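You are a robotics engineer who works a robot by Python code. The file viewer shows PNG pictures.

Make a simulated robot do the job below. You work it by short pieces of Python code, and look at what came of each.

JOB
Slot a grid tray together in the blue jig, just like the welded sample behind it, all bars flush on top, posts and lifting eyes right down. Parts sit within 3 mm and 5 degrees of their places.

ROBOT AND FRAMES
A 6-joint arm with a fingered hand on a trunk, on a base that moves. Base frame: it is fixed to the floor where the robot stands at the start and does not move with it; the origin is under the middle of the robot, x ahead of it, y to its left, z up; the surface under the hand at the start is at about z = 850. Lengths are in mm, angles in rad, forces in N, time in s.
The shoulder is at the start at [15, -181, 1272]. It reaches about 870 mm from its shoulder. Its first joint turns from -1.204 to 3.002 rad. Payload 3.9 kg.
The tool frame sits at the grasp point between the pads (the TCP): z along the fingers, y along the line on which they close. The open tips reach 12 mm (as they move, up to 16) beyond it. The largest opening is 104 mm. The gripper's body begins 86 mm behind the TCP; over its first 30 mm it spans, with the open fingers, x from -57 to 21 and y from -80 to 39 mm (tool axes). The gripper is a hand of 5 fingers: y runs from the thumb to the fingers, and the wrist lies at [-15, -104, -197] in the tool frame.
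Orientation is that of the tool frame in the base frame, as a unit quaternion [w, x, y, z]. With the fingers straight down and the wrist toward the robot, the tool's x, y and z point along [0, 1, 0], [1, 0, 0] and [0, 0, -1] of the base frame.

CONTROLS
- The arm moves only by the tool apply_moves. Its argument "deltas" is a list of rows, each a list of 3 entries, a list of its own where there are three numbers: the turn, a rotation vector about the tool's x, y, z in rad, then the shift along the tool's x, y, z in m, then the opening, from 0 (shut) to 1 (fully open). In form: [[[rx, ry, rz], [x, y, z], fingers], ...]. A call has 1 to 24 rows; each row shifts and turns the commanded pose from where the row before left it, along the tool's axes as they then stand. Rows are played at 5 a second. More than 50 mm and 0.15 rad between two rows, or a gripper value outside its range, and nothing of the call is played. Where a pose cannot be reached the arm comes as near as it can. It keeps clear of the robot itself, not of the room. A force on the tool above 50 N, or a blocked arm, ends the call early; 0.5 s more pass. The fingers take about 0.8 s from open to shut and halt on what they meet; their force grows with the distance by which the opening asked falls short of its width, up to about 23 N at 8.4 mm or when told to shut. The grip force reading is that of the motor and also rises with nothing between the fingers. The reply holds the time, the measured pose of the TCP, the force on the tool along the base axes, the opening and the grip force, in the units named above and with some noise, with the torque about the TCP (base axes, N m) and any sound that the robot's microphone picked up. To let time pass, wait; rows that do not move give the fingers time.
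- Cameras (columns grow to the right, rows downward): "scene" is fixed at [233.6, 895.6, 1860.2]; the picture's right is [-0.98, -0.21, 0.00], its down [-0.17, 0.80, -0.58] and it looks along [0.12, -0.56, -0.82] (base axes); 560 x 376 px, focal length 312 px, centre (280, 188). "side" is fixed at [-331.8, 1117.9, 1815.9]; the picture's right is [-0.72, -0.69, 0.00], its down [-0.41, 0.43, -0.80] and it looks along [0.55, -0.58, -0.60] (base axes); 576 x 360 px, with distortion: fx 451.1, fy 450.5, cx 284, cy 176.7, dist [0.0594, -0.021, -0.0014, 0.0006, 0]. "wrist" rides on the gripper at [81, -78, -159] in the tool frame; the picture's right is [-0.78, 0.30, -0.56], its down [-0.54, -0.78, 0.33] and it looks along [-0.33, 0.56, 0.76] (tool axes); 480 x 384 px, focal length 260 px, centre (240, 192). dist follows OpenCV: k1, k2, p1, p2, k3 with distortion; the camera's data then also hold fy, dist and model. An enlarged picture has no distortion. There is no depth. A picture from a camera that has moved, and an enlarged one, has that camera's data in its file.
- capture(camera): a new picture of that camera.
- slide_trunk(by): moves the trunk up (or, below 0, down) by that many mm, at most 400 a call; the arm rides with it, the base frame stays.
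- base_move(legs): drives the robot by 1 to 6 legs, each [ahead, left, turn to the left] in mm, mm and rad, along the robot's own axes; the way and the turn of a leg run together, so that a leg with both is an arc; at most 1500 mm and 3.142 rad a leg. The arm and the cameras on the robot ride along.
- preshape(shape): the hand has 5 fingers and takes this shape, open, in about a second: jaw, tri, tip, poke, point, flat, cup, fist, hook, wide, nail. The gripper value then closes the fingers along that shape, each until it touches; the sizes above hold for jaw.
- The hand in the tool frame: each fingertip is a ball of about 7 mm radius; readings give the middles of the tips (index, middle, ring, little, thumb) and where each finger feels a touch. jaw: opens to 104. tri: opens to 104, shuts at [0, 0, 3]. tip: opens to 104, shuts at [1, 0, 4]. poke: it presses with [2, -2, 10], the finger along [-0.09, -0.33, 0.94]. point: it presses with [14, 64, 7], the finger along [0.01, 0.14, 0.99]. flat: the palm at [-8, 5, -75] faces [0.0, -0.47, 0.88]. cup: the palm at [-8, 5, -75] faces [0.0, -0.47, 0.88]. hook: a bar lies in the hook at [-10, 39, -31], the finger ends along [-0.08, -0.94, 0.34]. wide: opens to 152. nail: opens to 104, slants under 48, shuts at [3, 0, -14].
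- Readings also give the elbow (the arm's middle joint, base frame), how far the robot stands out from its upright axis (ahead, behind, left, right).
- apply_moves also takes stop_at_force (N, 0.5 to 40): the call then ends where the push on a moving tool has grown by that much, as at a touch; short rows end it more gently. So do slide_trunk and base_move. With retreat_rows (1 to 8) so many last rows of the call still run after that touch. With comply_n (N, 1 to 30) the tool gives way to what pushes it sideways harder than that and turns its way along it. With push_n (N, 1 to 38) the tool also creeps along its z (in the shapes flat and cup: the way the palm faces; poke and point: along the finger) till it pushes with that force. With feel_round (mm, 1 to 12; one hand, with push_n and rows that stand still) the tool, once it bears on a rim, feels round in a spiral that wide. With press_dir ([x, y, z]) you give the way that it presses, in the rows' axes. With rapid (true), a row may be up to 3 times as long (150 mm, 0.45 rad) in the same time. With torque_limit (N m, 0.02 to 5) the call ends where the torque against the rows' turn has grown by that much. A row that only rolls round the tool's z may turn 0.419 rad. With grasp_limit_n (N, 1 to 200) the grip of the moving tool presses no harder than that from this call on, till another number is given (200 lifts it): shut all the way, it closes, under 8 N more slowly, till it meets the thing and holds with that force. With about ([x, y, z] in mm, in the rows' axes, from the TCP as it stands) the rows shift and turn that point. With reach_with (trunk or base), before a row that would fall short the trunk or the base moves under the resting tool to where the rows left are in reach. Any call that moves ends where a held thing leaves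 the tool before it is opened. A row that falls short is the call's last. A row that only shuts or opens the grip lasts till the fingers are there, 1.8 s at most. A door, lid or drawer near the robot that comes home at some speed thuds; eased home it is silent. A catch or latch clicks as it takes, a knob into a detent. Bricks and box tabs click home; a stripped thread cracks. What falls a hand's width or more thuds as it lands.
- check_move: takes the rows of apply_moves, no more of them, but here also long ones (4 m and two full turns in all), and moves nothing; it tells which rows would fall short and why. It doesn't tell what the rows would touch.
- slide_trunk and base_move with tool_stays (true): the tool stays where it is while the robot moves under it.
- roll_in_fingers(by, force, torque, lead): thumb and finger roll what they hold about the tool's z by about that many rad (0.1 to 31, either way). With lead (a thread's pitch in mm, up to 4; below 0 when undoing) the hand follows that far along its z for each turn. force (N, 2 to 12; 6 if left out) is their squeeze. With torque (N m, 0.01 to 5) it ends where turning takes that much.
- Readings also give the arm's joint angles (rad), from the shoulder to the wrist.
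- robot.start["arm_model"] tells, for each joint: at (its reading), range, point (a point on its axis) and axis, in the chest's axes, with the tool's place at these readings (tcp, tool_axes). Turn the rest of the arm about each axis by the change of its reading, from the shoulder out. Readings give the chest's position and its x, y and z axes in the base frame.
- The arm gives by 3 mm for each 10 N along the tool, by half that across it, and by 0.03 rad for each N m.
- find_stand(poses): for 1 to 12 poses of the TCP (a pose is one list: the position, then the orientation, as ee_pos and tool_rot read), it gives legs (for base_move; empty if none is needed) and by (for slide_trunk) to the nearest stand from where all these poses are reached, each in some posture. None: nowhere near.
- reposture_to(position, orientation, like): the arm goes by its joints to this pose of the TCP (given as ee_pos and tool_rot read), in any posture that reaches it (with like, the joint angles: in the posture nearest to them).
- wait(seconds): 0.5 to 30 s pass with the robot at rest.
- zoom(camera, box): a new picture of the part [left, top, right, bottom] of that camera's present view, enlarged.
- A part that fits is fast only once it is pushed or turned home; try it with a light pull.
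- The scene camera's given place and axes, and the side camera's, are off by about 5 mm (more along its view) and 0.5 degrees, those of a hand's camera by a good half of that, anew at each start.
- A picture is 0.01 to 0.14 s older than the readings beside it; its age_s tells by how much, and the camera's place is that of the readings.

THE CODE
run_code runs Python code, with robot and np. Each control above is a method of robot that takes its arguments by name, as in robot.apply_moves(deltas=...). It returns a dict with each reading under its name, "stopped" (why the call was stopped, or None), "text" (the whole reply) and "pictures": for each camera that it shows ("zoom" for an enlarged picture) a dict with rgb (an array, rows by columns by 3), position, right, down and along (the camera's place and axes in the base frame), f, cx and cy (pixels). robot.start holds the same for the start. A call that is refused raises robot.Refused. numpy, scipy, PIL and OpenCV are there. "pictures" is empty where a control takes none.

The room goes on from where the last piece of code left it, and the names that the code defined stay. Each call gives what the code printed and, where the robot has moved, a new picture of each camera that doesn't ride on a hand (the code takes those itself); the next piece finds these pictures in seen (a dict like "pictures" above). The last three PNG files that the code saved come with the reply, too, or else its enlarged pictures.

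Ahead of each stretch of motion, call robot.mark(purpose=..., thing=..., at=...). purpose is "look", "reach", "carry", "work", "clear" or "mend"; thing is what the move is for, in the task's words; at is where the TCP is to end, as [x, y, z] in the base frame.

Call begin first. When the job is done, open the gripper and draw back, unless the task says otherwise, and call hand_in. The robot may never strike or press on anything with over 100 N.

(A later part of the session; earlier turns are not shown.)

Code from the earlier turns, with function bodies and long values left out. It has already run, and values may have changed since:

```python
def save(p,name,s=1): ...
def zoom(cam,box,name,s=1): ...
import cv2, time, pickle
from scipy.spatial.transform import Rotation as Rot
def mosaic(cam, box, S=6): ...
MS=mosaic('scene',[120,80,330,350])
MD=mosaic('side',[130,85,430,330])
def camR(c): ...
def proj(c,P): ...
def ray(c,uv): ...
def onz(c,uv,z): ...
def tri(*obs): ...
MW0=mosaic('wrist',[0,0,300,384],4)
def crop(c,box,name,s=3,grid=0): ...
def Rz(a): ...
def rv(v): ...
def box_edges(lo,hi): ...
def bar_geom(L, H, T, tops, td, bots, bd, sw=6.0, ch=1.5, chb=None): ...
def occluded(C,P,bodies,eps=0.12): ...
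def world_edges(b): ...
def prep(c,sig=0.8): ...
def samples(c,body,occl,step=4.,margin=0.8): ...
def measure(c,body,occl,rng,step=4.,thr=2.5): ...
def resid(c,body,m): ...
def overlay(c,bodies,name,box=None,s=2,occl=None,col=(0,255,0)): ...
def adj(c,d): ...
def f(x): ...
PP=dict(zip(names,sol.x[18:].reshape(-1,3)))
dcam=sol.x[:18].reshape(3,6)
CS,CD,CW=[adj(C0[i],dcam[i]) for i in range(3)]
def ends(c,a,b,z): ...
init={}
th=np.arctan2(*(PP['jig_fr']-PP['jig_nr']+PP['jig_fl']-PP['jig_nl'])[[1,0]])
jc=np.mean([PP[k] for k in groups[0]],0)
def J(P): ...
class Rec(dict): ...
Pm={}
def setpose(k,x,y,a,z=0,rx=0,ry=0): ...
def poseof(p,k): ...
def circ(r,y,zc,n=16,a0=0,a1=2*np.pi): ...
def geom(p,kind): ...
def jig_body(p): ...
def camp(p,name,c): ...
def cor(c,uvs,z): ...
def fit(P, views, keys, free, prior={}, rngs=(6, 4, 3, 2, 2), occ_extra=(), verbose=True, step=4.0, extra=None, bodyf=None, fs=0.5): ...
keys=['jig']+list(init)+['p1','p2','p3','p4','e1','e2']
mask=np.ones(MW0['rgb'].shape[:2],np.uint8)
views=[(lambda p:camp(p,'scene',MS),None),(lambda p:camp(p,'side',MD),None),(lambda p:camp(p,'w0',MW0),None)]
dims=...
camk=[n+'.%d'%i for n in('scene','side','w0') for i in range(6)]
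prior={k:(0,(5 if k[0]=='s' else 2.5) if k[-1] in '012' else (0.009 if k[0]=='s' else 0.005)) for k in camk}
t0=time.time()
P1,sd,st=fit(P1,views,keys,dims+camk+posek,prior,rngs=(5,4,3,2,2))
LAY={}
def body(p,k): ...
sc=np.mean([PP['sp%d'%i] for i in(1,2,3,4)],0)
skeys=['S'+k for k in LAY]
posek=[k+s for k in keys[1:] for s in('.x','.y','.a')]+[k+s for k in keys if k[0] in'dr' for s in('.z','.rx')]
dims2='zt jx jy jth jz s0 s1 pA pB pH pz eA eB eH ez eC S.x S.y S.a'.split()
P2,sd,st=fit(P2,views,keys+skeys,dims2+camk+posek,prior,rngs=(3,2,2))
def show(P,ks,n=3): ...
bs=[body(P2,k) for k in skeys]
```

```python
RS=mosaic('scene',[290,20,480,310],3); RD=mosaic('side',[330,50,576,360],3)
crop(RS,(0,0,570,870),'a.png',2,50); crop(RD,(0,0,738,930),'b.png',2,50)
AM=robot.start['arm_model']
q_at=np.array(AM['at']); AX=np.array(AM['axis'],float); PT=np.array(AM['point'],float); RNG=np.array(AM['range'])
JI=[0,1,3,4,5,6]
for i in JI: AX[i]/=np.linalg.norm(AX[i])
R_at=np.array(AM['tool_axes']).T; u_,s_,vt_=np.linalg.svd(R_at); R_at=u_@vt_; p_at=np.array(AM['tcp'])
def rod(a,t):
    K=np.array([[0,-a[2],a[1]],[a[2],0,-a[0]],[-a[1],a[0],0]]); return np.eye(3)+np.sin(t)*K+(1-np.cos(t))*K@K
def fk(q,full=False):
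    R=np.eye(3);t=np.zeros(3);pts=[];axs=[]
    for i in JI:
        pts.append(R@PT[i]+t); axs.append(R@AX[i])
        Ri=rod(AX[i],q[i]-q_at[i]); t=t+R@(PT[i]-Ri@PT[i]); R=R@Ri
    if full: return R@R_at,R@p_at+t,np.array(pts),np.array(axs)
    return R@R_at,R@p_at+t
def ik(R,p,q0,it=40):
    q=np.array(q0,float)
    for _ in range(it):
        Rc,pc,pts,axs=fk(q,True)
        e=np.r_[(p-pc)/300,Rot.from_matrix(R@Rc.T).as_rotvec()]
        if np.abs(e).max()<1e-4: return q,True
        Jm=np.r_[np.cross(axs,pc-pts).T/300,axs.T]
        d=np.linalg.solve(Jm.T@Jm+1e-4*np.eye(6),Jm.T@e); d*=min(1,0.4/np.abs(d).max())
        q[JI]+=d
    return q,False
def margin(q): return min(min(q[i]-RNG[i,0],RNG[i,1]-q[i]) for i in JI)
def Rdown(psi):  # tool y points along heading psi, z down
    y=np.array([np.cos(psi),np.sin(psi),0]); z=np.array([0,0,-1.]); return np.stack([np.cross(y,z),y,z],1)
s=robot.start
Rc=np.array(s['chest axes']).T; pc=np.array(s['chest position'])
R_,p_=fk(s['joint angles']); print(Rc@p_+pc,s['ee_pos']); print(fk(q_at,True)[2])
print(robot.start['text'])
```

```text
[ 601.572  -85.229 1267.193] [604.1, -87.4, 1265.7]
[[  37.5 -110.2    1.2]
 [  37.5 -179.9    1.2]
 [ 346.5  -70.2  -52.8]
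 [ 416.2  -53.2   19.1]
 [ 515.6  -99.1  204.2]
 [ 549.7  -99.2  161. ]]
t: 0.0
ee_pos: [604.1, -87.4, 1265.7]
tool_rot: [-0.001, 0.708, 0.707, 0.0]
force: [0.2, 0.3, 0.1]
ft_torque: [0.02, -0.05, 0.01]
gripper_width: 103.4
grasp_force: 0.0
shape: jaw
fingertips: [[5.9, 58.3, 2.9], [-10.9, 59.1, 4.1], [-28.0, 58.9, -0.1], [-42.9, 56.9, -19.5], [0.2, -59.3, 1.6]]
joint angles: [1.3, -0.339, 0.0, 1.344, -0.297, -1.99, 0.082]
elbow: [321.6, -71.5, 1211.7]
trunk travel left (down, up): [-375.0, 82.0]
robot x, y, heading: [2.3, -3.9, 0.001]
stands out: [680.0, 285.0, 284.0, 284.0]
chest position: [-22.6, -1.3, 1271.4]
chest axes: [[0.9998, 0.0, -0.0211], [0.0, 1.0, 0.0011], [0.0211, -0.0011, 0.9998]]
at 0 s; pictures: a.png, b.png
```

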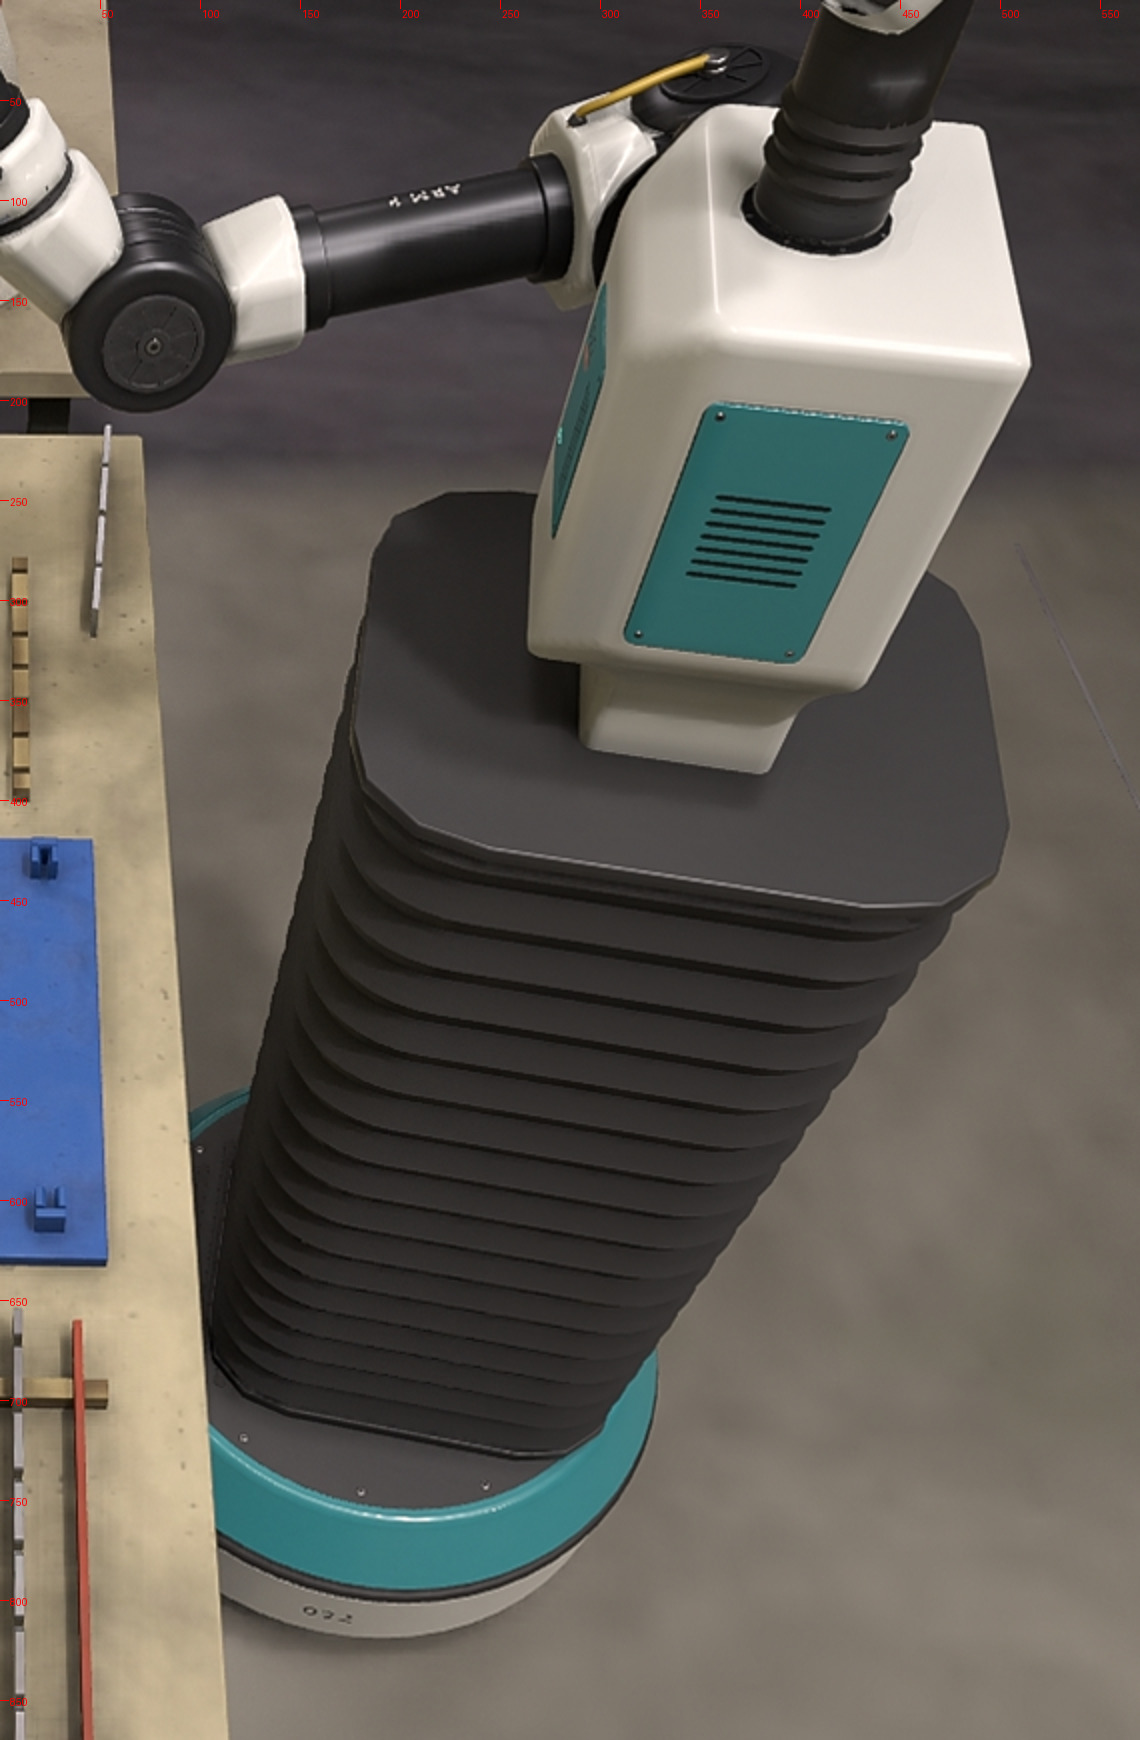

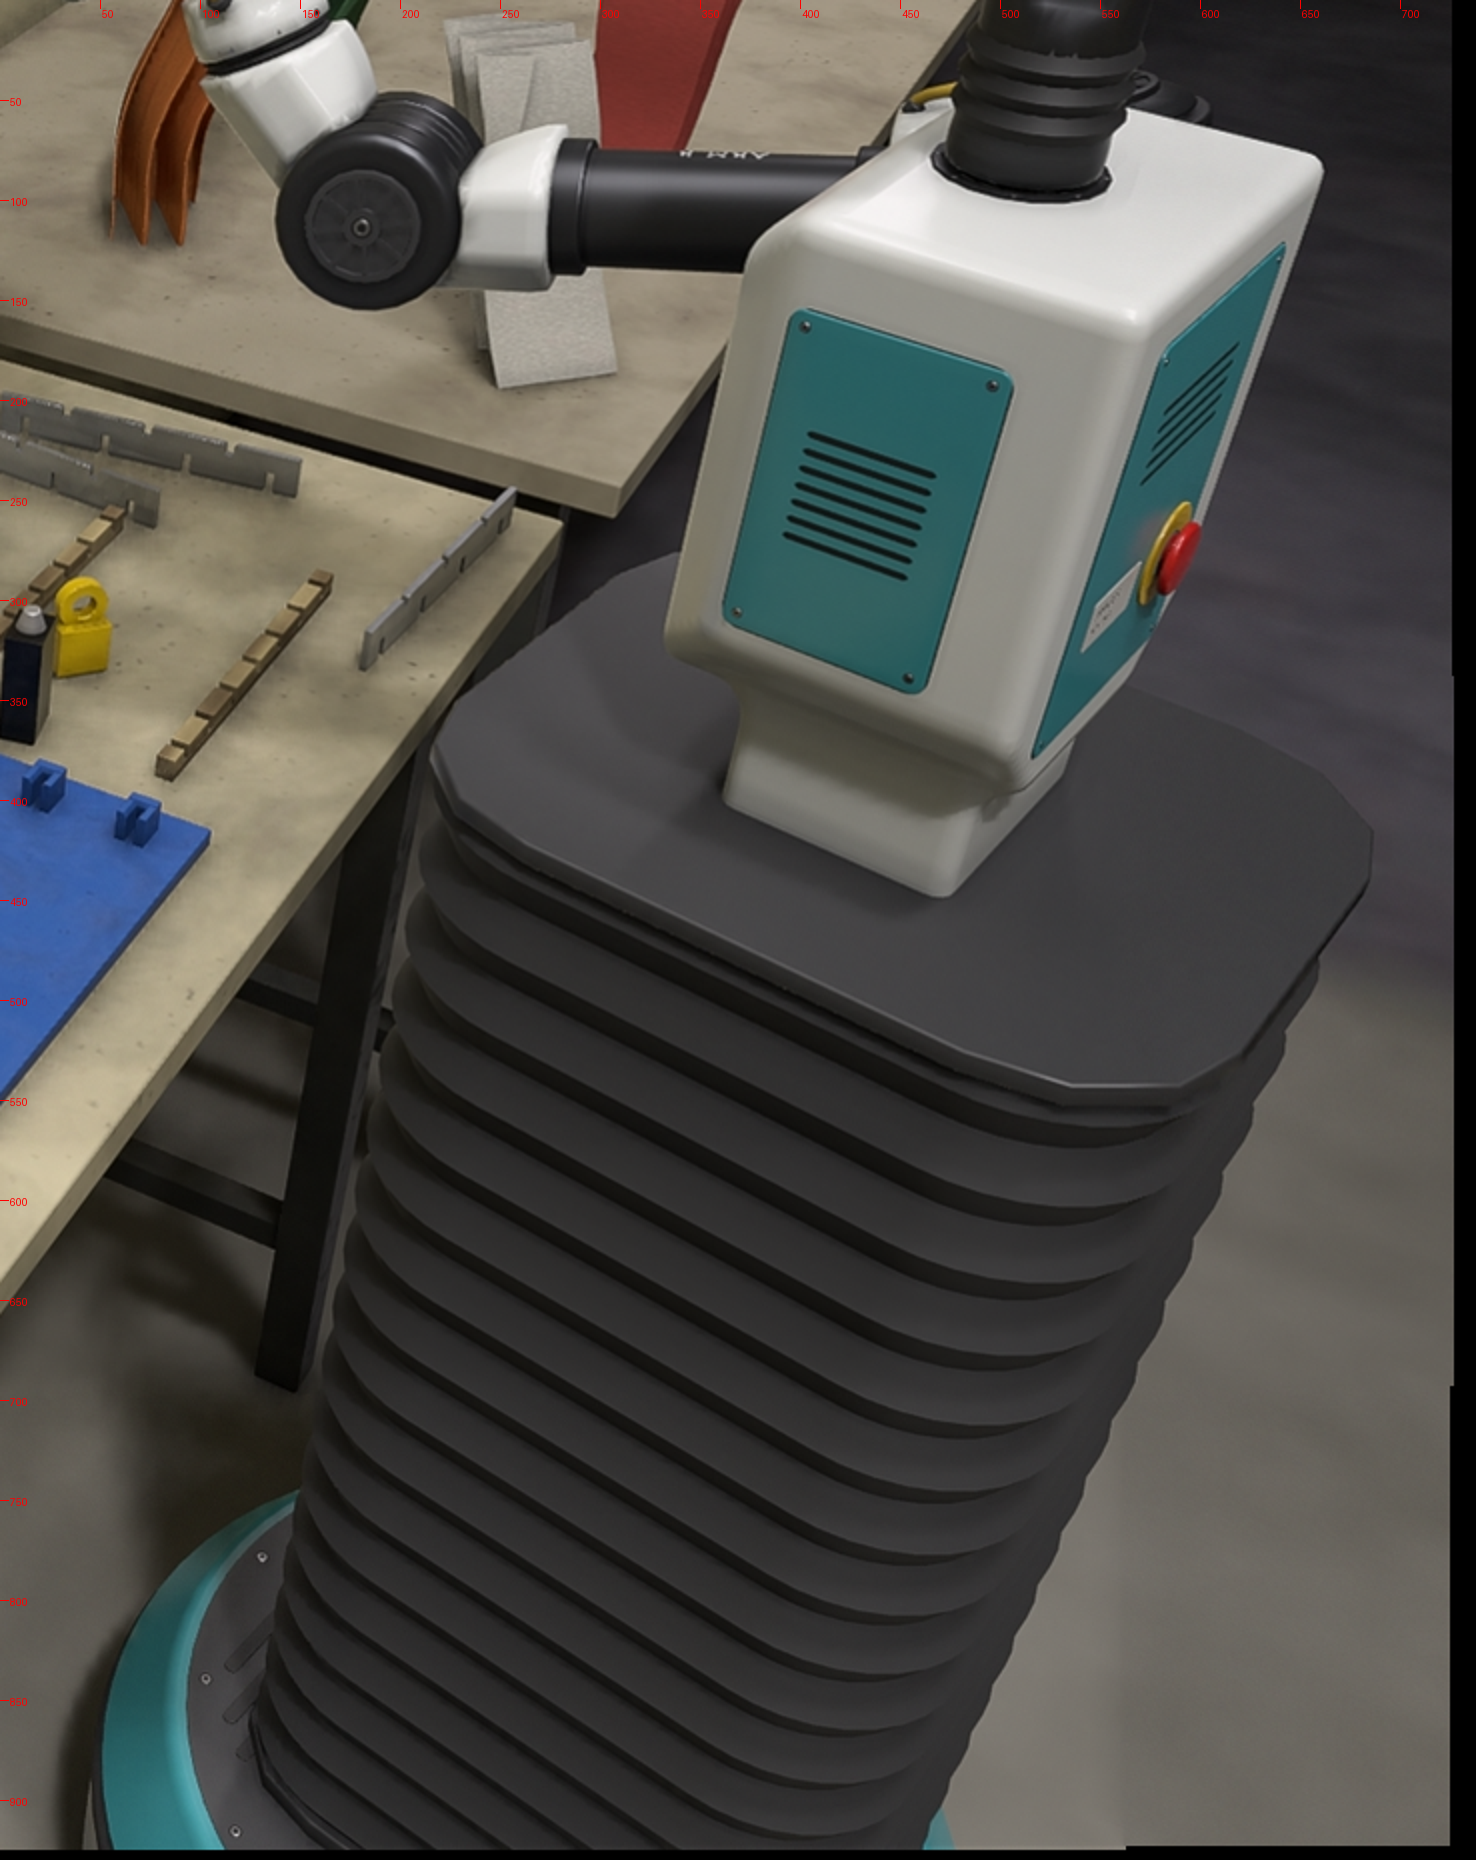

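```python
cRS,cRD=camp(P2,'scene',RS),camp(P2,'side',RD)
for a,b in [((420,826),(465,815)),((490,848),(522,852)),((868,905),(968,1048)),((941,906),(1071,1084)),((996,876),(1181,1085)),((367,778),(437,762))]:
    print(tri((cRS,np.array(a)/2),(cRD,np.array(b)/2)))
print(onz(cRS,(353/2,724/2),955),onz(cRS,(1009/2,826/2),955),onz(cRS,(370/2,560/2),955))
print('leg',onz(cRD,(275/2,1385/2),0))
TH=P2['jth']; RT=Rz(TH)
def UV(P): return np.asarray(P,float)@RT if len(P)==3 else (np.r_[P,0]@RT)[:2]
def XY(u,v,z=0): return RT@np.array([u,v,z],float)
for k in keys[1:]: print(k,UV([P2[k+'.x'],P2[k+'.y']]).round(1),round(P2[k+'.a']-TH,3))
JU,JV=UV([P2['jx'],P2['jy']]); print(JU,JV, UV(PP['tab_n']))
Rc0=np.array(robot.start['chest axes']).T
def chest(ur,vr,hd,zc):
    R=Rz(TH+hd); return R@Rc0, XY(ur,vr,zc)+R@[-24.9,2.6,0]
seeds=[np.array([0.6,0.2,0,1.2,0,-1.0,0.]),np.array([0.5,0.6,0,1.5,-1.0,-1.0,1.]),np.array([0.5,0.6,0,1.5,1.0,-1.0,-1.])]
def solve(st,u,v,z,psi,seed=None):
    Rc,pc=chest(*st); R=Rc.T@Rdown(TH+psi); p=Rc.T@(XY(u,v,z)-pc)
    best=None
    for q0 in ([seed] if seed is not None else seeds):
        q,ok=ik(R,p,q0,25)
        if ok and q[5]<0 and q[3]>0:
            q=(q+np.pi)%(2*np.pi)-np.pi
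            if best is None or margin(q)>margin(best): best=q
            if margin(q)>0: break
    return best
for st in [(0,400,0,1272),(0,400,0.4,1272),(0,500,0,1272),(0,350,0.3,1200)]:
    print(st)
    for n,ps in dict(d1=(542,492,880,0),r3=(331,492,870,0),j1=(526,141,880,0),j4=(346,141,880,0),c7=(633,567,875,-0.15),cj=(436,261,885,1.57),cj2=(436,21,885,1.57),cjm=(436,261,885,-1.57),e1=(717,508,900,0)).items():
        q=solve(st,*ps); print('  ',n,None if q is None else (q.round(2),round(margin(q),2)))
```

```text
(array([ 112.988,  138.29 , 1034.583]), [array([-0.7,  1.3]), array([ 1.3, -1.3])])
(array([  74.313,  154.985, 1043.108]), [array([-0.9,  1.6]), array([ 1.6, -1.5])])
(array([-131.994,  155.992, 1049.373]), [array([ 0.3, -0.5]), array([-0.5,  0.5])])
(array([-171.7  ,  147.885, 1048.949]), [array([ 0.4, -0.5]), array([-0.6,  0.6])])
(array([-204.517,  117.936, 1048.542]), [array([ 0.7, -1. ]), array([-1.2,  1.1])])
(array([ 146.317,  106.851, 1033.035]), [array([-1.2,  2.1]), array([ 2.1, -2. ])])
[149.804 -18.305 955.   ] [-266.647  -14.53   955.   ] [ 151.324 -183.141  955.   ]
leg [ 395.944 -335.84    -0.   ]
d1 [541.7 491.9] 1.57
d2 [471.7 491.8] 1.57
d3 [401.6 491.8] 1.57
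d4 [365.5 491.8] 1.57
r1 [506.7 491.9] 1.57
r2 [436.4 492.1] 1.57
r3 [331.6 491.8] 1.57
c7 [632.7 566.7] 1.418
c1 [ 592.3 -153.6] 1.567
c2 [ 678.2 -168.8] 1.546
c3 [ 799.4 -277.7] 1.565
c4 [ 597.  -334.1] -0.09
c5 [ 532.1 -401.1] 0.116
c6 [ 295.8 -347. ] 1.494
p1 [455.2 -67.3] 1.781
p2 [ 732.8 -108.2] -0.446
p3 [ 730.5 -195.3] 0.074
p4 [ 848.7 -355.8] 0.438
e1 [716.8 508.2] 1.54
e2 [ 458.2 -144.7] 0.833
436.41217810175795 141.189057494704 [ 258.012 -482.099  850.731]
(0, 400, 0, 1272)
   d1 (array([ 0.41, -0.74,  0.  ,  1.2 , -0.84, -1.06,  0.28]), np.float64(-0.33))
   r3 None
   j1 (array([ 0.31,  0.11,  0.  ,  1.75,  0.11, -1.39,  0.02]), np.float64(0.52))
   j4 (array([-0.26,  0.26,  0.  ,  2.35,  0.16, -1.41,  0.18]), np.float64(0.16))
   c7 None
   cj (array([ 0.38,  0.07,  0.  ,  1.79,  0.81, -2.02, -1.18]), np.float64(-0.01))
   cj2 (array([ 0.47,  0.67,  0.  ,  1.39,  1.3 , -1.88, -1.47]), np.float64(0.12))
   cjm (array([ 0.32, -0.51,  0.  ,  1.48, -1.16, -1.77,  1.48]), np.float64(-0.11))
   e1 None
(0, 400, 0.4, 1272)
   d1 (array([ 0.35, -0.39,  0.  ,  1.56, -0.63, -1.3 ,  0.4 ]), np.float64(0.01))
   r3 (array([-0.43, -1.25,  0.  ,  2.02, -1.05, -0.65, -0.06]), np.float64(-0.85))
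   j1 (array([-0.4 ,  1.05,  0.  ,  2.04,  0.4 , -1.  ,  1.01]), np.float64(0.48))
   j4 None
   c7 (array([ 0.76, -0.33,  0.  ,  0.85, -0.72, -1.16,  0.86]), np.float64(0.07))
   cj (array([-0.17,  1.01,  0.  ,  2.1 ,  1.44, -1.2 , -0.79]), np.float64(0.42))
   cj2 None
   cjm (array([ 0.2 , -0.1 ,  0.  ,  1.8 , -0.81, -2.11,  1.61]), np.float64(-0.11))
   e1 (array([ 0.95, -0.14,  0.  ,  0.66, -0.43, -1.04,  0.6 ]), np.float64(0.26))
(0, 500, 0, 1272)
   d1 (array([ 0.37, -0.58,  0.  ,  1.46, -0.6 , -1.18,  0.07]), np.float64(-0.18))
   r3 (array([-0.47, -1.37,  0.  ,  2.12, -0.66, -0.75, -0.84]), np.float64(-0.97))
   j1 (array([ 0.31,  0.42,  0.  ,  1.66,  0.41, -1.3 ,  0.04]), np.float64(0.71))
   j4 None
   c7 (array([ 0.78, -0.54,  0.  ,  0.7 , -0.76, -1.  ,  0.67]), np.float64(-0.13))
   cj (array([ 0.38,  0.39,  0.  ,  1.72,  1.11, -1.93, -1.21]), np.float64(0.08))
   cj2 (array([ 0.73,  0.71,  0.  ,  0.88,  1.15, -1.94, -1.84]), np.float64(0.07))
   cjm (array([ 0.32, -0.26,  0.  ,  1.59, -0.93, -1.83,  1.37]), np.float64(0.14))
   e1 None
(0, 350, 0.3, 1200)
   d1 (array([ 0.51, -0.61,  0.  ,  1.43, -0.81, -1.35,  0.36]), np.float64(-0.21))
   r3 None
   j1 (array([ 0.1 ,  0.55,  0.  ,  2.13,  0.29, -1.57,  0.53]), np.float64(0.39))
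   j4 None
   c7 (array([ 0.99, -0.48,  0.  ,  0.58, -0.77, -1.19,  0.94]), np.float64(-0.08))
   cj (array([ 0.22,  0.55,  0.  ,  2.17,  1.22, -1.78, -0.66]), np.float64(0.23))
   cj2 None
   cjm (array([ 0.39, -0.36,  0.  ,  1.72, -1.14, -2.11,  1.42]), np.float64(-0.1))
   e1 (array([ 1.3 , -0.3 ,  0.  ,  0.15, -0.52, -0.93,  0.76]), np.float64(0.11))
at 0 s; pictures: none, as the robot has not moved
```

```python
def brod(a,t):
    K=np.array([[0,-a[2],a[1]],[a[2],0,-a[0]],[-a[1],a[0],0]]); return np.eye(3)+np.sin(t)[:,None,None]*K+(1-np.cos(t))[:,None,None]*(K@K)
def bfk(q):
    n=len(q);R=np.tile(np.eye(3),(n,1,1));t=np.zeros((n,3));pts=[];axs=[]
    for i in JI:
        pts.append(R@PT[i]+t); axs.append(R@AX[i])
        Ri=brod(AX[i],q[:,i]-q_at[i]); t=t+np.einsum('nij,nj->ni',R,PT[i]-Ri@PT[i]); R=R@Ri
    return R@R_at,R@p_at+t,np.stack(pts,1),np.stack(axs,1)
def bik(R,p,q0,it=25):
    q=np.array(q0,float)
    for _ in range(it):
        Rc,pc,pts,axs=bfk(q)
        e=np.c_[(p-pc)/300,Rot.from_matrix(R@Rc.transpose(0,2,1)).as_rotvec()]
        Jt=np.concatenate([np.cross(axs,pc[:,None]-pts)/300,axs],2)
        d=np.linalg.solve(Jt@Jt.transpose(0,2,1)+1e-4*np.eye(6),(Jt@e[...,None]))[...,0]
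        d*=np.minimum(1,0.35/np.maximum(np.abs(d).max(1),1e-9))[:,None]; q[:,JI]+=d
    sv=np.linalg.svd(Jt,compute_uv=False)[:,-1]
    return q,np.abs(e).max(1)<1e-3,sv,pts
def bscore(S,ps):
    Rr=np.stack([Rz(TH+h) for h in S[:,2]]); Rc=Rr@Rc0
    pc=np.c_[S[:,:2],S[:,3]]@RT.T+Rr@np.array([-24.9,2.6,0])
    u,v,z,psi=ps
    R=Rc.transpose(0,2,1)@Rdown(TH+psi); p=np.einsum('nji,nj->ni',Rc,XY(u,v,z)-pc)
    q0=np.tile(np.array([0.4,0.3,0,1.5,0.6*psi,-1.3,-0.8*psi]),(len(S),1))
    q,ok,sv,pts=bik(R,p,q0,22)
    m=np.min([np.minimum(q[:,i]-RNG[i,0],RNG[i,1]-q[:,i]) for i in JI],0)
    m=np.minimum(m,q[:,3]-0.3); m=np.minimum(m,sv*2.5); m=np.minimum(m,q[:,0]+0.55)
    return np.where(ok&(q[:,5]<0),m,-1),q
def search(poses,ur,vr,hd,zc,top=6):
    S=np.array(np.meshgrid(ur,vr,hd,zc,indexing='ij')).reshape(4,-1).T.astype(float)
    M=np.full(len(S),9.); who=np.zeros(len(S),int)
    for i,ps in enumerate(poses):
        a=np.where(M>-0.1)[0]
        if len(a)==0: break
        m,_=bscore(S[a],ps); b=m<M[a]; M[a[b]]=m[b]; who[a[b]]=i
    for i in np.argsort(-M)[:top]: print(S[i],round(M[i],3),poses[who[i]])
    return S,M
hp=np.pi/2
dark=[(542,492,878,0),(365,492,878,0),(526,141,882,0),(346,141,882,0),(365,492,940,0),(346,141,940,0),(542,492,940,0)]
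red=[(331,492,866,0),(507,492,866,0),(331,492,930,0),(376,141,930,0),(496,141,885,0)]
c7=[(633,567,872,-0.15),(633,567,940,-0.15)]
t0=time.time()
G=(np.arange(-200,61,40),np.arange(300,801,50),np.arange(-0.4,0.81,0.15),[1200,1272,1345])
print('dark');search(dark,*G)
print('dark+red');search(dark+red,*G)
print('dark+c7 +');search(dark+c7+[(436,261,882,hp),(436,261,940,hp)],*G)
print('dark+c7 -');search(dark+c7+[(436,261,882,-hp),(436,261,940,-hp)],*G)
print('red+e1');search(red+[(717,508,900,0),(717,508,960,0),(451,201,910,0)],*G)
print(time.time()-t0)
```

```text
dark
[   0.   700.    -0.1 1345. ] 0.159 (365, 492, 940, 0)
[  40.    750.     -0.25 1272.  ] 0.152 (365, 492, 940, 0)
[ -40.   700.    -0.1 1272. ] 0.136 (365, 492, 940, 0)
[-200.   500.     0.2 1200. ] 0.003 (365, 492, 940, 0)
[-120.    600.      0.05 1272.  ] -0.005 (365, 492, 940, 0)
[-160.   500.     0.2 1345. ] -0.007 (365, 492, 940, 0)
dark+red
[   0.   700.    -0.1 1345. ] 0.153 (331, 492, 930, 0)
[ -40.   700.    -0.1 1272. ] 0.117 (331, 492, 930, 0)
[  40.    750.     -0.25 1272.  ] 0.061 (331, 492, 930, 0)
[  40.    700.     -0.25 1345.  ] -0.05 (365, 492, 940, 0)
[  40.    750.     -0.25 1200.  ] -0.058 (331, 492, 930, 0)
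[-120.    600.      0.05 1272.  ] -0.068 (331, 492, 930, 0)
dark+c7 +
[   0.   700.    -0.1 1345. ] 0.067 (436, 261, 940, 1.5707963267948966)
[  40.    700.     -0.25 1345.  ] -0.079 (633, 567, 940, -0.15)
[ -40.    500.      0.05 1200.  ] -0.101 (542, 492, 878, 0)
[ -80.   650.    -0.1 1200. ] -0.101 (365, 492, 940, 0)
[ -80.   600.    -0.1 1345. ] -0.101 (365, 492, 878, 0)
[-120.    550.     -0.25 1272.  ] -0.101 (542, 492, 878, 0)
dark+c7 -
[ -40.   700.    -0.1 1272. ] 0.097 (633, 567, 940, -0.15)
[   0.   700.    -0.1 1345. ] 0.088 (633, 567, 940, -0.15)
[  40.    750.     -0.25 1272.  ] -0.016 (633, 567, 940, -0.15)
[  40.    750.     -0.25 1200.  ] -0.051 (365, 492, 940, 0)
[  40.    700.     -0.25 1345.  ] -0.079 (633, 567, 940, -0.15)
[ -40.    500.      0.05 1200.  ] -0.101 (542, 492, 878, 0)
red+e1
[  40.   750.    -0.1 1345. ] 0.134 (331, 492, 930, 0)
[  40.   700.    -0.1 1345. ] 0.13 (376, 141, 930, 0)
[  40.    750.     -0.25 1272.  ] 0.061 (331, 492, 930, 0)
[  40.   800.    -0.1 1272. ] -0.008 (331, 492, 930, 0)
[  40.    800.     -0.25 1200.  ] -0.045 (331, 492, 930, 0)
[  40.    750.     -0.25 1200.  ] -0.058 (331, 492, 930, 0)
8.954108476638794
at 0 s; pictures: none, as the robot has not moved
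```

```python
def q2R(q): return Rot.from_quat([q[1],q[2],q[3],q[0]]).as_matrix()
def R2q(R): x=Rot.from_matrix(R).as_quat(); return [x[3],x[0],x[1],x[2]]
def rows_from(R0,p0,wps,g=None):
    rows=[]
    for w in wps:
        R,p=w[0],w[1]; gg=w[2] if len(w)>2 else g
        rows.append([Rot.from_matrix(R0.T@R).as_rotvec().tolist(),(R0.T@(p-p0)/1000).tolist(),float(gg)]); R0,p0=R,p
    return rows
s=robot.start; Rn=q2R(s['tool_rot']); pn=np.array(s['ee_pos'])
def emu(st,ps):
    Rc,pc=chest(*st); u,v,z,psi=ps
    Rc1,pc1=np.array(s['chest axes']).T,np.array(s['chest position'])
    return Rc1@Rc.T@Rdown(TH+psi), pc1+Rc1@Rc.T@(XY(u,v,z)-pc)
st=(0,700,-0.1,1345)
seq=[(542,492,940,0),(542,492,878,0),(365,492,878,0),(365,492,940,0),(346,141,940,0),(346,141,882,0),(526,141,882,0),(331,492,930,0),(331,492,866,0)]
t0=time.time()
r=robot.check_move(deltas=rows_from(Rn,pn,[emu(st,ps) for ps in seq],1.)); print(r.keys(),r['text'],time.time()-t0)
for ps in seq:
    m,q=bscore(np.array([st],float),ps); print(ps,m,q,fk(q[0],True)[2][2])
t0=time.time()
r=robot.find_stand(poses=[list(XY(*ps[:3]))+R2q(Rdown(TH+ps[3])) for ps in seq[:7]]); print(r,time.time()-t0)
```

```text
dict_keys(['stopped', 'text', 'would fall short', 'fingertips at the last pose, as now bent (base frame)', 'pictures']) would fall short: row 1, 2, 3, 4, 5, 8, 9 (row 1: the arm would meet the robot's body; short by 231.0 mm and 0.052 rad; the last pose is in reach with the trunk moved by -50.0 mm; with reach_with the robot looks for a place from which the rows are in reach)
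fingertips at the last pose, as now bent (base frame): [[409.0, -166.0, 790.0], [412.0, -182.0, 789.0], [414.0, -199.0, 794.0], [413.0, -214.0, 813.0], [294.0, -183.0, 791.0]] 1.3376572132110596
(542, 492, 940, 0) [0.233] [[ 0.408 -0.168  0.     1.565 -0.106 -1.311 -0.095]] [ 194.992 -124.757 -286.117]
(542, 492, 878, 0) [0.252] [[ 0.369 -0.15   0.     1.416 -0.092 -1.124 -0.083]] [ 183.832 -130.806 -293.031]
(365, 492, 878, 0) [0.204] [[-0.149 -0.197  0.     2.05  -0.08  -1.238 -0.197]] [  19.454 -115.398 -324.229]
(365, 492, 940, 0) [0.159] [[-0.08  -0.242  0.     2.2   -0.119 -1.454 -0.23 ]] [  42.252 -100.859 -321.477]
(346, 141, 940, 0) [0.193] [[-0.357  1.276  0.     1.697  1.201 -0.589  0.048]] [  32.027 -496.703  -98.904]
(346, 141, 882, 0) [0.374] [[-0.176  0.997  0.     1.55   1.107 -0.725 -0.174]] [  35.831 -458.102 -180.478]
(526, 141, 882, 0) [0.232] [[ 0.813  0.525  0.     0.58   0.758 -0.919 -0.692]] [ 266.441 -345.998 -173.182]
(331, 492, 930, 0) [0.153] [[-0.195 -0.249  0.     2.275 -0.104 -1.414 -0.252]] [   5.167  -98.788 -319.371]
(331, 492, 866, 0) [0.206] [[-0.26  -0.195  0.     2.108 -0.063 -1.186 -0.212]] [ -16.396 -115.981 -320.359]
{'stopped': None, 'text': 'legs: None\nby: None', 'legs': None, 'by': None, 'pictures': {}} 0.8688547611236572
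at 0 s; pictures: scene, side
```

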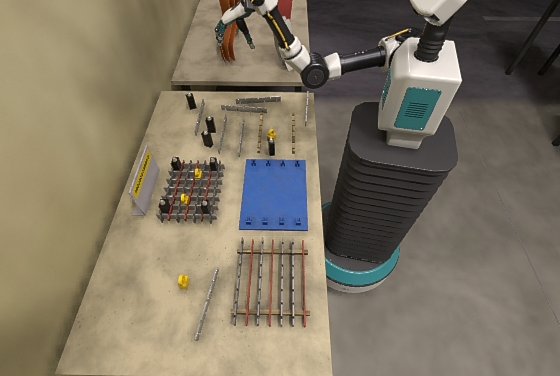

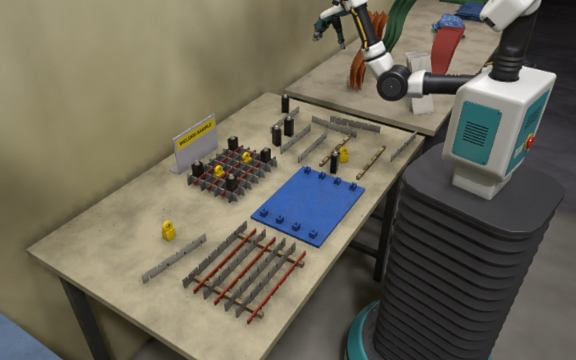

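```python
def sd_box(P,lo,hi,rc=0):
    lo=np.array(lo,float);hi=np.array(hi,float)
    lo[:2]+=rc;hi[:2]-=rc
    d=np.maximum(np.maximum(lo-P,P-hi),0); dxy=np.maximum(np.hypot(d[...,0],d[...,1])-rc,0); return np.hypot(dxy,d[...,2])
def selfclear(pts,R,p):
    sh,el,w5,w6=pts[:,1],pts[:,2],pts[:,3],pts[:,4]
    L=[(el,72)]+[(sh+(el-sh)*t,48) for t in(0.5,0.65,0.8)]+[(el+(w6-el)*t,55) for t in(0.3,0.55,0.8)]+[(w6,65),((w6+p)/2,60),(p,50)]
    out=[]
    for P,r in L:
        out.append(np.minimum(sd_box(P,[-192,-160,-2000],[188,160,-225],70),sd_box(P,[-100,-110,-230],[100,110,300],20))-r)
    return np.min(out,0)
def bscore(S,ps,full=False,Rt=None):
    Rr=np.stack([Rz(TH+h) for h in S[:,2]]); Rc=Rr@Rc0
    pc=np.c_[S[:,:2],S[:,3]]@RT.T+Rr@np.array([-24.9,2.6,0])
    u,v,z,psi=ps
    R=Rc.transpose(0,2,1)@(Rdown(TH+psi) if Rt is None else Rt); p=np.einsum('nji,nj->ni',Rc,XY(u,v,z)-pc)
    rel=(psi-S[:,2]+np.pi)%(2*np.pi)-np.pi
    az=np.arctan2(p[:,1]+180,p[:,0]-37)
    q0=np.tile(np.array([0.5,0.3,0,1.5,0,-1.3,0]),(len(S),1)); q0[:,1]=np.clip(-az*0.7,-0.2,1.0); q0[:,4]=np.clip(0.6*(rel-az),-1.2,1.2)+0.5*q0[:,1]; q0[:,6]=-0.8*(rel-az)
    q,ok,sv,pts=bik(R,p,q0,22)
    q=(q+np.pi)%(2*np.pi)-np.pi
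    m=np.min([np.minimum(q[:,i]-RNG[i,0],RNG[i,1]-q[:,i]) for i in JI],0)
    cl=selfclear(pts,R,p)
    elz=pts[:,2,2]+S[:,3]; elu=(np.einsum('nij,nj->ni',Rc,pts[:,2])+pc)@RT[:,0]
    tab=np.hypot(np.maximum(250-elu,0),np.maximum(elz-950,0))-72
    m=np.minimum(m,q[:,3]-0.3); m=np.minimum(m,sv*2.5); m=np.minimum(m,cl/200+0.03); m=np.minimum(m,tab/200+0.03)
    m=np.where(ok&(q[:,5]<0),m,-1)
    if full: return m,q,cl,sv,pts
    return m,q
def trunk_gap(S):
    c=np.array([[165,90],[140,140],[95,160],[-140,160],[-195,135],[-215,90]]); c=np.r_[c,c*[1,-1]]
    return 258-(S[:,0]+np.max(np.cos(S[:,2])[:,None]*c[:,0]-np.sin(S[:,2])[:,None]*c[:,1],1))
def search(poses,ur,vr,hd,zc,top=5):
    S=np.array(np.meshgrid(ur,vr,hd,zc,indexing='ij')).reshape(4,-1).T.astype(float)
    S=S[trunk_gap(S)>40]
    M=np.full(len(S),9.); who=np.zeros(len(S),int)
    for i,ps in enumerate(poses):
        a=np.where(M>-0.1)[0]
        if len(a)==0: break
        m,_=bscore(S[a],ps); b=m<M[a]; M[a[b]]=m[b]; who[a[b]]=i
    for i in np.argsort(-M)[:top]: print('  ',S[i],round(M[i],3),np.round(poses[who[i]],2))
    return S,M
t0=time.time()
G=(np.arange(-250,61,50),np.arange(-200,901,50),np.arange(-0.8,2.01,0.2),[1130,1200,1272,1345])
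print('dark');search(dark,*G,top=8)
print('dark flipped');search([(a,b,c,np.pi) for a,b,c,d in dark],*G,top=8)
print(time.time()-t0)
```

```text
dark
   [-100.  100.    1. 1272.] -0.066 [365 492 878   0]
   [ -50.    50.     1.2 1345. ] -0.082 [365 492 878   0]
   [-200.   500.     0.2 1130. ] -0.085 [365 492 878   0]
   [   0.   -50.     1.6 1200. ] -0.1 [365 492 878   0]
   [   0.     0.     1.2 1130. ] -0.101 [542 492 878   0]
   [-100.   150.     0.8 1130. ] -0.101 [365 492 878   0]
   [   0.   750.    -0.4 1272. ] -0.101 [542 492 878   0]
   [ -50.   300.     0.8 1345. ] -0.101 [542 492 878   0]
dark flipped
   [   0.   400.     0.8 1345. ] -0.101 [542.   492.   878.     3.14]
   [ -50.   600.     0.8 1345. ] -0.101 [542.   492.   878.     3.14]
   [   0.    50.     1.6 1130. ] -0.102 [542.   492.   878.     3.14]
   [-100.   600.     0.8 1272. ] -0.103 [542.   492.   878.     3.14]
   [   0.   600.     0.8 1345. ] -0.103 [542.   492.   878.     3.14]
   [ -50.   750.     0.8 1272. ] -0.105 [542.   492.   878.     3.14]
   [   0.   700.     0.4 1345. ] -0.105 [542.   492.   878.     3.14]
   [   0.   900.     0.8 1345. ] -0.105 [542.   492.   878.     3.14]
8.212918043136597
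at 0 s; pictures: none, as the robot has not moved
```

```python
def fmap(psi,zc,zs=(875,950)):
    xs=np.arange(800,249,-50); ys=np.arange(200,-751,-50)
    X,Y=np.meshgrid(xs,ys,indexing='ij')
    S=np.c_[-X.ravel(),-Y.ravel(),np.zeros(X.size),np.full(X.size,zc)].astype(float); S[:,0]+=400
    M=np.min([bscore(S,(400,0,z,psi))[0] for z in zs],0).reshape(X.shape)
    print('psi',round(psi,2),'chest',zc); print('    '+''.join('%5d'%y for y in ys))
    for x,row in zip(xs,M): print('%4d'%x+''.join('%5d'%(m*100) if m>0.03 else '    .' for m in row))
for zc in (1200,1272,1345):
    fmap(0,zc)
for zc in (1272,1345): fmap(hp,zc)
fmap(-hp,1272); fmap(-hp,1345)
```

```text
.    .    .    .    .
 700    .    .    .    .    .    9   17   26   33   37   26    .    .    .    .    .    .    .    .    .
 650    .    .    .    .    .    3    7   10   15   24   33   43   51   23    .    .    .    .    .    .
 600    .    .    .    .    .    .    .    .    .    9   22   33   44   55   46    .    .    .    .    .
 550    .    .    .    .    .    .    .    .    .    .   18   31   44   54   62   51    .    .    .    .
 500    .    .    .    .    .    .    .    .    .    .   20   37   51   60   64   59   46    .    .    .
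 450    .    .    .    .    .    .    .    .    .    .   26   41   46   36   30   33   39   37    .    .
 400    .    .    .    .    .    .    .    .    .    .   19   22    .    .    .    .    .   15   21    .
 350    .    .    .    .    .    .    .    .    .    .    4    .    .    .    .    .    .    .    4    .
 300    .    .    .    .    .    .    .    .    .    .    .    .    .    .    .    .    .    .    .    8
 250    .    .    .    .    .    .    .    .    .    .    .    .    .    .    .    .    .    .    .    .
psi 0 chest 1345
      200  150  100   50    0  -50 -100 -150 -200 -250 -300 -350 -400 -450 -500 -550 -600 -650 -700 -750
 800    .    .    .    .    .    .    .    .    .    .    .    .    .    .    .    .    .    .    .    .
 750    .    .    .    .    .    .    .    .    .    .    .    .    .    .    .    .    .    .    .    .
 700    .    .    .    .    .    .    .    .    .    .    .    .    .    .    .    .    .    .    .    .
 650    .    .    .    .    .    6    7   10   15   23   33   37    .    .    .    .    .    .    .    .
 600    .    .    .    .    .    .    .    .    .    6   19   29   40   45    .    .    .    .    .    .
 550    .    .    .    .    .    .    .    .    .    .   13   26   37   48   55   19    .    .    .    .
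 500    .    .    .    .    .    .    .    .    .    .   14   29   42   52   59   54   19    .    .    .
 450    .    .    .    .    .    .    .    .    .    .   19   36   49   59   61   57   47    .    .    .
 400    .    .    .    .    .    .    .    .    .    .   24   39   43   27   15   21   34   36    .    .
 350    .    .    .    .    .    .    .    .    .    .   20   24    .    .    .    .    .   12   12    .
 300    .    .    .    .    .    .    .    .    .    3    9    .    .    .    .    .    .    .   14    .
 250    .    .    .    .    .    .    .    .    .    .    .    .    .    .    .    .    .    .    .    .
psi 1.57 chest 1272
      200  150  100   50    0  -50 -100 -150 -200 -250 -300 -350 -400 -450 -500 -550 -600 -650 -700 -750
 800    .    .    .    .    .    .    .    .    .    .    .    .    .    .    .    .    .    .    .    .
 750    .    .    .    .    .    .    .    .    .    .    .    .    .    .    .    .    .    .    .    .
 700    .    .    .    .    .    .    .    .    .    .    .    .    .    .    .    .    .    .    .    .
 650    .    .    .    .    .    .    .    .    .    .    .    .    .    .    .    .    .    .    .    .
 600    .    .    .    .   18   23   19   16    .    .    .    .    .    .    .    .    .    .    .    .
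 550    .    .    .    4   11    6    3    .    .    .    .    .    .    .    .    .    .    .    .    .
 500    .    .    .    .    .    .    .    .    .    .    .    .    .    .    .    .    .    .    .    .
 450    .    .    .    .    .    .    .    .    .    .    .    3    .    .    .    .    .    .    .    .
 400    .    .    .    .    .    .    .    .    .    9   15   18   15    9    .    .    .    .    .    .
 350    .    .    .    .    .    .    .    .   10   27   36   41   39   32   20    3    .    .    .    .
 300    .    .    .    .    .    .    .    .   13   20    8    .    .    .    4   25    .    .    .    .
 250    .    .    .    .    .    .    .    .    .    .    .    .    .    .    .    .    3    .    .    .
psi 1.57 chest 1345
      200  150  100   50    0  -50 -100 -150 -200 -250 -300 -350 -400 -450 -500 -550 -600 -650 -700 -750
 800    .    .    .    .    .    .    .    .    .    .    .    .    .    .    .    .    .    .    .    .
 750    .    .    .    .    .    .    .    .    .    .    .    .    .    .    .    .    .    .    .    .
 700    .    .    .    .    .    .    .    .    .    .    .    .    .    .    .    .    .    .    .    .
 650    .    .    .    .    .    .    .    .    .    .    .    .    .    .    .    .    .    .    .    .
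 600    .    .    .    .    .    .    .    .    .    .    .    .    .    .    .    .    .    .    .    .
 550    .    .    .    6   14   17   19   17   16   17    .    .    .    .    .    .    .    .    .    .
 500    .    .    .    .    .    .    .    8    8    9   10   10    .    .    .    .    .    .    .    .
 450    .    .    .    .    .    .    .    .    5    9   11   11   10    .    .    .    .    .    .    .
 400    .    .    .    .    .    .    .    .    7   14   19   21   20   15    .    .    .    .    .    .
 350    .    .    .    .    .    .    .    .   14   27   35   38   36   31   21    .    .    .    .    .
 300    .    .    .    .    .    .    .    .   26   32   42   34   31   34   37   24    .    .    .    .
 250    .    .    .    .    .    .    .    6   11   18    .    .    .    .    .   24   12    .    .    .
psi -1.57 chest 1272
      200  150  100   50    0  -50 -100 -150 -200 -250 -300 -350 -400 -450 -500 -550 -600 -650 -700 -750
 800    .    .    .    .    .    .    .    .    .    .    .    .    .    .    .    .    .    .    .    .
 750    .    .    .    .    .    .    .    .    .    .    .    .    .    .    .    .    .    .    .    .
 700    .    .    .    .    .    .    .    .    .    .    .    .    .    .    .    .    .    .    .    .
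 650    .    .    .    .    .    .    .    .    .    .    .    .    .    .    .    .    .    .    .    .
 600    .    .    .    .    .    .    .    8   16   24   27   31   27   10    .    .    .    .    .    .
 550    .    .    .    .    .    .    .    3    3    5   10   18   22   28   37   28    .    .    .    .
 500    .    .    .    .    .    .    .    .    .    .    .    5   12   16   23   32   44   12    .    .
 450    .    .    .    .    .    .    .    .    .    .    .    .    .    6   12   21   32   45   25    .
 400    .    .    .    .    .    .    .    .    .    .    .    .    .    .    4   14   26   38   51   22
 350    .    .    .    .    .    .    .    .    .    .    .    .    .    .    .   19   19   21   31   38
 300    .    .    .    .    .    .    .    .    .    .    .    .    .    .    .    .    .    .    .    .
 250    .    .    .    .    .    .    .    .    .    .    .    .    .    .    .    .    .    .    .    .
psi -1.57 chest 1345
      200  150  100   50    0  -50 -100 -150 -200 -250 -300 -350 -400 -450 -500 -550 -600 -650 -700 -750
 800    .    .    .    .    .    .    .    .    .    .    .    .    .    .    .    .    .    .    .    .
 750    .    .    .    .    .    .    .    .    .    .    .    .    .    .    .    .    .    .    .    .
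 700    .    .    .    .    .    .    .    .    .    .    .    .    .    .    .    .    .    .    .    .
 650    .    .    .    .    .    .    .    .    .    .    .    .    .    .    .    .    .    .    .    .
 600    .    .    .    .    .    .    .    .    .    .    .    .    .    .    .    .    .    .    .    .
 550    .    .    .    .    .    .    .    3    3    4    9   18   28   35   13    .    .    .    .    .
 500    .    .    .    .    .    .    .    .    .    .    .    .   14   25   35   44   10    .    .    .
 450    .    .    .    .    .    .    .    .    .    .    .    .    7   22   30   39   50   29    .    .
 400    .    .    .    .    .    .    .    .    .    .    .    .    8   16   23   32   43   55   33    .
 350    .    .    .    .    .    .    .    .    .    .    .    .    8   11   19   31   43   53   52   25
 300    .    .    .    .    .    .    .    .    .    .    .    .    5   10   23   19    .    .   24   37
 250    .    .    .    .    .    .    .    .    .    .    .    .    4   15    .    .    .    .    .    .
at 0 s; pictures: none, as the robot has not moved
```

```python
import re
def probe(st,line,lead=None):
    seq=(lead or [])+line
    r=robot.check_move(deltas=rows_from(Rn,pn,[emu(st,ps) for ps in seq],1.))
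    return r
st=(0,0,0,1272)
def scan(a,b,n=16,lead=[(560,-350,1000,0)]):
    line=[tuple(np.array(a)+(np.array(b)-np.array(a))*t) for t in np.linspace(0,1,n)]
    r=probe(st,line,lead); w=r['would fall short']
    m=re.match(r'row ([\d, ]+)',str(w)); bad=[int(x)-1-len(lead) for x in m.group(1).replace(' ','').split(',') if x] if m else []
    print(a,'->',b,'|',str(w)[:170])
    if bad and bad[0]>0:
        for i in (bad[0]-1,bad[0]):
            m,q,cl,sv,pts=bscore(np.array([st],float),line[i],True); print('    ',np.round(line[i],2),m.round(2),q[0].round(2),'cl',cl.round(),'sv',sv.round(2),'el',pts[0,2].round())
scan((550,-350,880,0),(550,-50,880,0)); scan((620,-350,880,0),(620,-50,880,0)); scan((450,-350,880,0),(450,-150,880,0)); scan((450,-450,880,0),(250,-450,880,0)); scan((450,-320,880,0),(250,-320,880,0))
scan((680,-350,880,0),(680,100,880,0)); scan((600,-300,880,0),(800,-300,880,0))
scan((400,-350,880,hp),(400,-50,880,hp)); scan((400,-350,880,hp),(700,-350,880,hp)); scan((400,-350,880,hp),(500,-150,940,hp))
```

```text
(550, -350, 880, 0) -> (550, -50, 880, 0) | row 12, 13, 14, 15, 16, 17 (row 12: the arm would meet the robot's body; short by 12.0 mm and 0.0 rad; no clear posture reaches the last pose from here; it does with the 
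     [ 550. -170.  880.    0.] [-0.28] [ 0.39 -0.16  0.    1.63 -0.16 -1.35 -0.01] cl [-61.] sv [0.46] el [ 189. -128. -290.]
     [ 550. -150.  880.    0.] [-0.32] [ 0.39 -0.22  0.    1.62 -0.21 -1.34 -0.01] cl [-69.] sv [0.46] el [ 188. -109. -286.]
(620, -350, 880, 0) -> (620, -50, 880, 0) | row 14, 15, 16, 17 (row 14: the arm would meet the robot's body; short by 4.0 mm and 0.0 rad; no clear posture reaches the last pose from here; it does with the base 0.0 
     [ 620. -130.  880.    0.] [-0.04] [ 0.6  -0.21  0.    1.27 -0.23 -1.21  0.07] cl [-14.] sv [0.42] el [ 244. -111. -249.]
     [ 620. -110.  880.    0.] [-0.05] [ 0.6  -0.25  0.    1.25 -0.27 -1.2   0.08] cl [-17.] sv [0.42] el [ 243.  -97. -246.]
(450, -350, 880, 0) -> (450, -150, 880, 0) | row 13, 14, 15, 16, 17 (row 13: the arm would meet the robot's body; short by 4.0 mm and 0.0 rad; the last pose is in reach with the trunk moved by -150.0 mm; with reach_
     [ 450.   -216.67  880.      0.  ] [-0.28] [ 0.11 -0.03  0.    2.03 -0.03 -1.47 -0.01] cl [-63.] sv [0.36] el [ 104. -169. -324.]
     [ 450.   -203.33  880.      0.  ] [-0.33] [ 0.11 -0.09  0.    2.02 -0.08 -1.47 -0.04] cl [-72.] sv [0.36] el [ 105. -150. -323.]
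(450, -450, 880, 0) -> (250, -450, 880, 0) | row 7, 8, 9, 10, 11, 12, 13, 14, 15, 16, 17 (row 7: the arm can't take that pose from this posture; short by 10.0 mm and 0.0 rad; no clear posture reaches the last pose f
     [ 396.67 -450.    880.      0.  ] [0.19] [-0.46  1.26  0.    1.94  0.74 -0.65  0.61] cl [180.] sv [0.07] el [  20. -495. -101.]
     [ 383.33 -450.    880.      0.  ] [-1.] [-0.68  1.48  0.    1.97  0.66 -0.42  0.85] cl [180.] sv [0.08] el [  18. -496. -100.]
(450, -320, 880, 0) -> (250, -320, 880, 0) | row 13, 14, 15, 16, 17 (row 13: the arm can't take that pose from this posture; short by 5.0 mm and 0.0 rad; the last pose is in reach with the trunk moved by 50.0 mm; wi
     [ 316.67 -320.    880.      0.  ] [0.16] [-0.64  0.99  0.    2.36  0.27 -0.95  0.81] cl [145.] sv [0.07] el [ -47. -456. -163.]
     [ 303.33 -320.    880.      0.  ] [-1.] [-0.79  1.16  0.    2.36  0.16 -0.83  1.05] cl [137.] sv [0.03] el [  -9. -499.  -77.]
(680, -350, 880, 0) -> (680, 100, 880, 0) | row 13, 14, 15, 16, 17 (row 13: the arm would meet the robot's body; short by 21.0 mm and 0.0 rad; the last pose is in reach with the trunk moved by -50.0 mm; with reach_
     [680. -50. 880.   0.] [0.1] [ 0.86 -0.31  0.    0.75 -0.36 -0.99  0.27] cl [28.] sv [0.24] el [ 296.  -81. -182.]
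     [680. -20. 880.   0.] [0.05] [ 0.89 -0.35  0.    0.67 -0.42 -0.95  0.33] cl [26.] sv [0.21] el [ 298.  -67. -172.]
(600, -300, 880, 0) -> (800, -300, 880, 0) | row 11, 12, 13, 14, 15, 16, 17 (row 11: the arm is stretched; short by 7.0 mm and 0.0 rad; the last pose is in reach with the trunk moved by -250.0 mm; with reach_with th
     [ 706.67 -300.    880.      0.  ] [0.16] [ 1.06  0.12  0.    0.46  0.15 -0.87 -0.15] cl [87.] sv [0.1] el [ 339. -221. -133.]
     [ 720. -300.  880.    0.] [-1.] [ 1.34  0.12  0.   -0.11  0.16 -0.58 -0.21] cl [91.] sv [0.01] el [ 352. -219.  -98.]
(400, -350, 880, 1.5707963267948966) -> (400, -50, 880, 1.5707963267948966) | row 13, 14, 15, 16, 17 (row 13: joint 5 at its end (1 is at the shoulder); short by 19.0 mm and 0.0 rad; another posture of the arm reaches the last pose; with reach_with
     [ 400.   -150.    880.      1.57] [-0.01] [ 0.27  0.13  0.    1.93  0.88 -2.01 -1.14] cl [-4.] sv [0.33] el [ 155. -223. -307.]
     [ 400.   -130.    880.      1.57] [-0.11] [ 0.28  0.05  0.    1.93  0.8  -2.04 -1.15] cl [-29.] sv [0.33] el [ 157. -196. -308.]
(400, -350, 880, 1.5707963267948966) -> (700, -350, 880, 1.5707963267948966) | row 10, 11, 12, 13, 14, 15, 16, 17 (row 10: the arm is stretched; short by 10.0 mm and 0.0 rad; no clear posture reaches the last pose from here; it does with the base 10
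     [ 540.   -350.    880.      1.57] [0.2] [ 0.99  0.4   0.    0.62  0.85 -1.81 -1.79] cl [112.] sv [0.09] el [ 310. -308. -140.]
     [ 560.   -350.    880.      1.57] [-1.] [ 1.19  0.36  0.    0.26  0.73 -1.7  -1.94] cl [110.] sv [0.09] el [ 315. -300. -137.]
(400, -350, 880, 1.5707963267948966) -> (500, -150, 940, 1.5707963267948966) | row 14, 15, 16, 17 (row 14: joint 5 at its end (1 is at the shoulder); short by 16.0 mm and 0.017 rad; another posture of the arm reaches the last pose; with reach_with t
     [ 473.33 -203.33  924.      1.57] [-0.02] [ 0.54  0.26  0.    1.65  1.   -2.02 -1.17] cl [51.] sv [0.38] el [ 227. -264. -258.]
     [ 480.   -190.    928.      1.57] [-0.03] [ 0.56  0.21  0.    1.64  0.96 -2.03 -1.16] cl [46.] sv [0.38] el [ 235. -250. -256.]
at 0 s; pictures: scene, side
```

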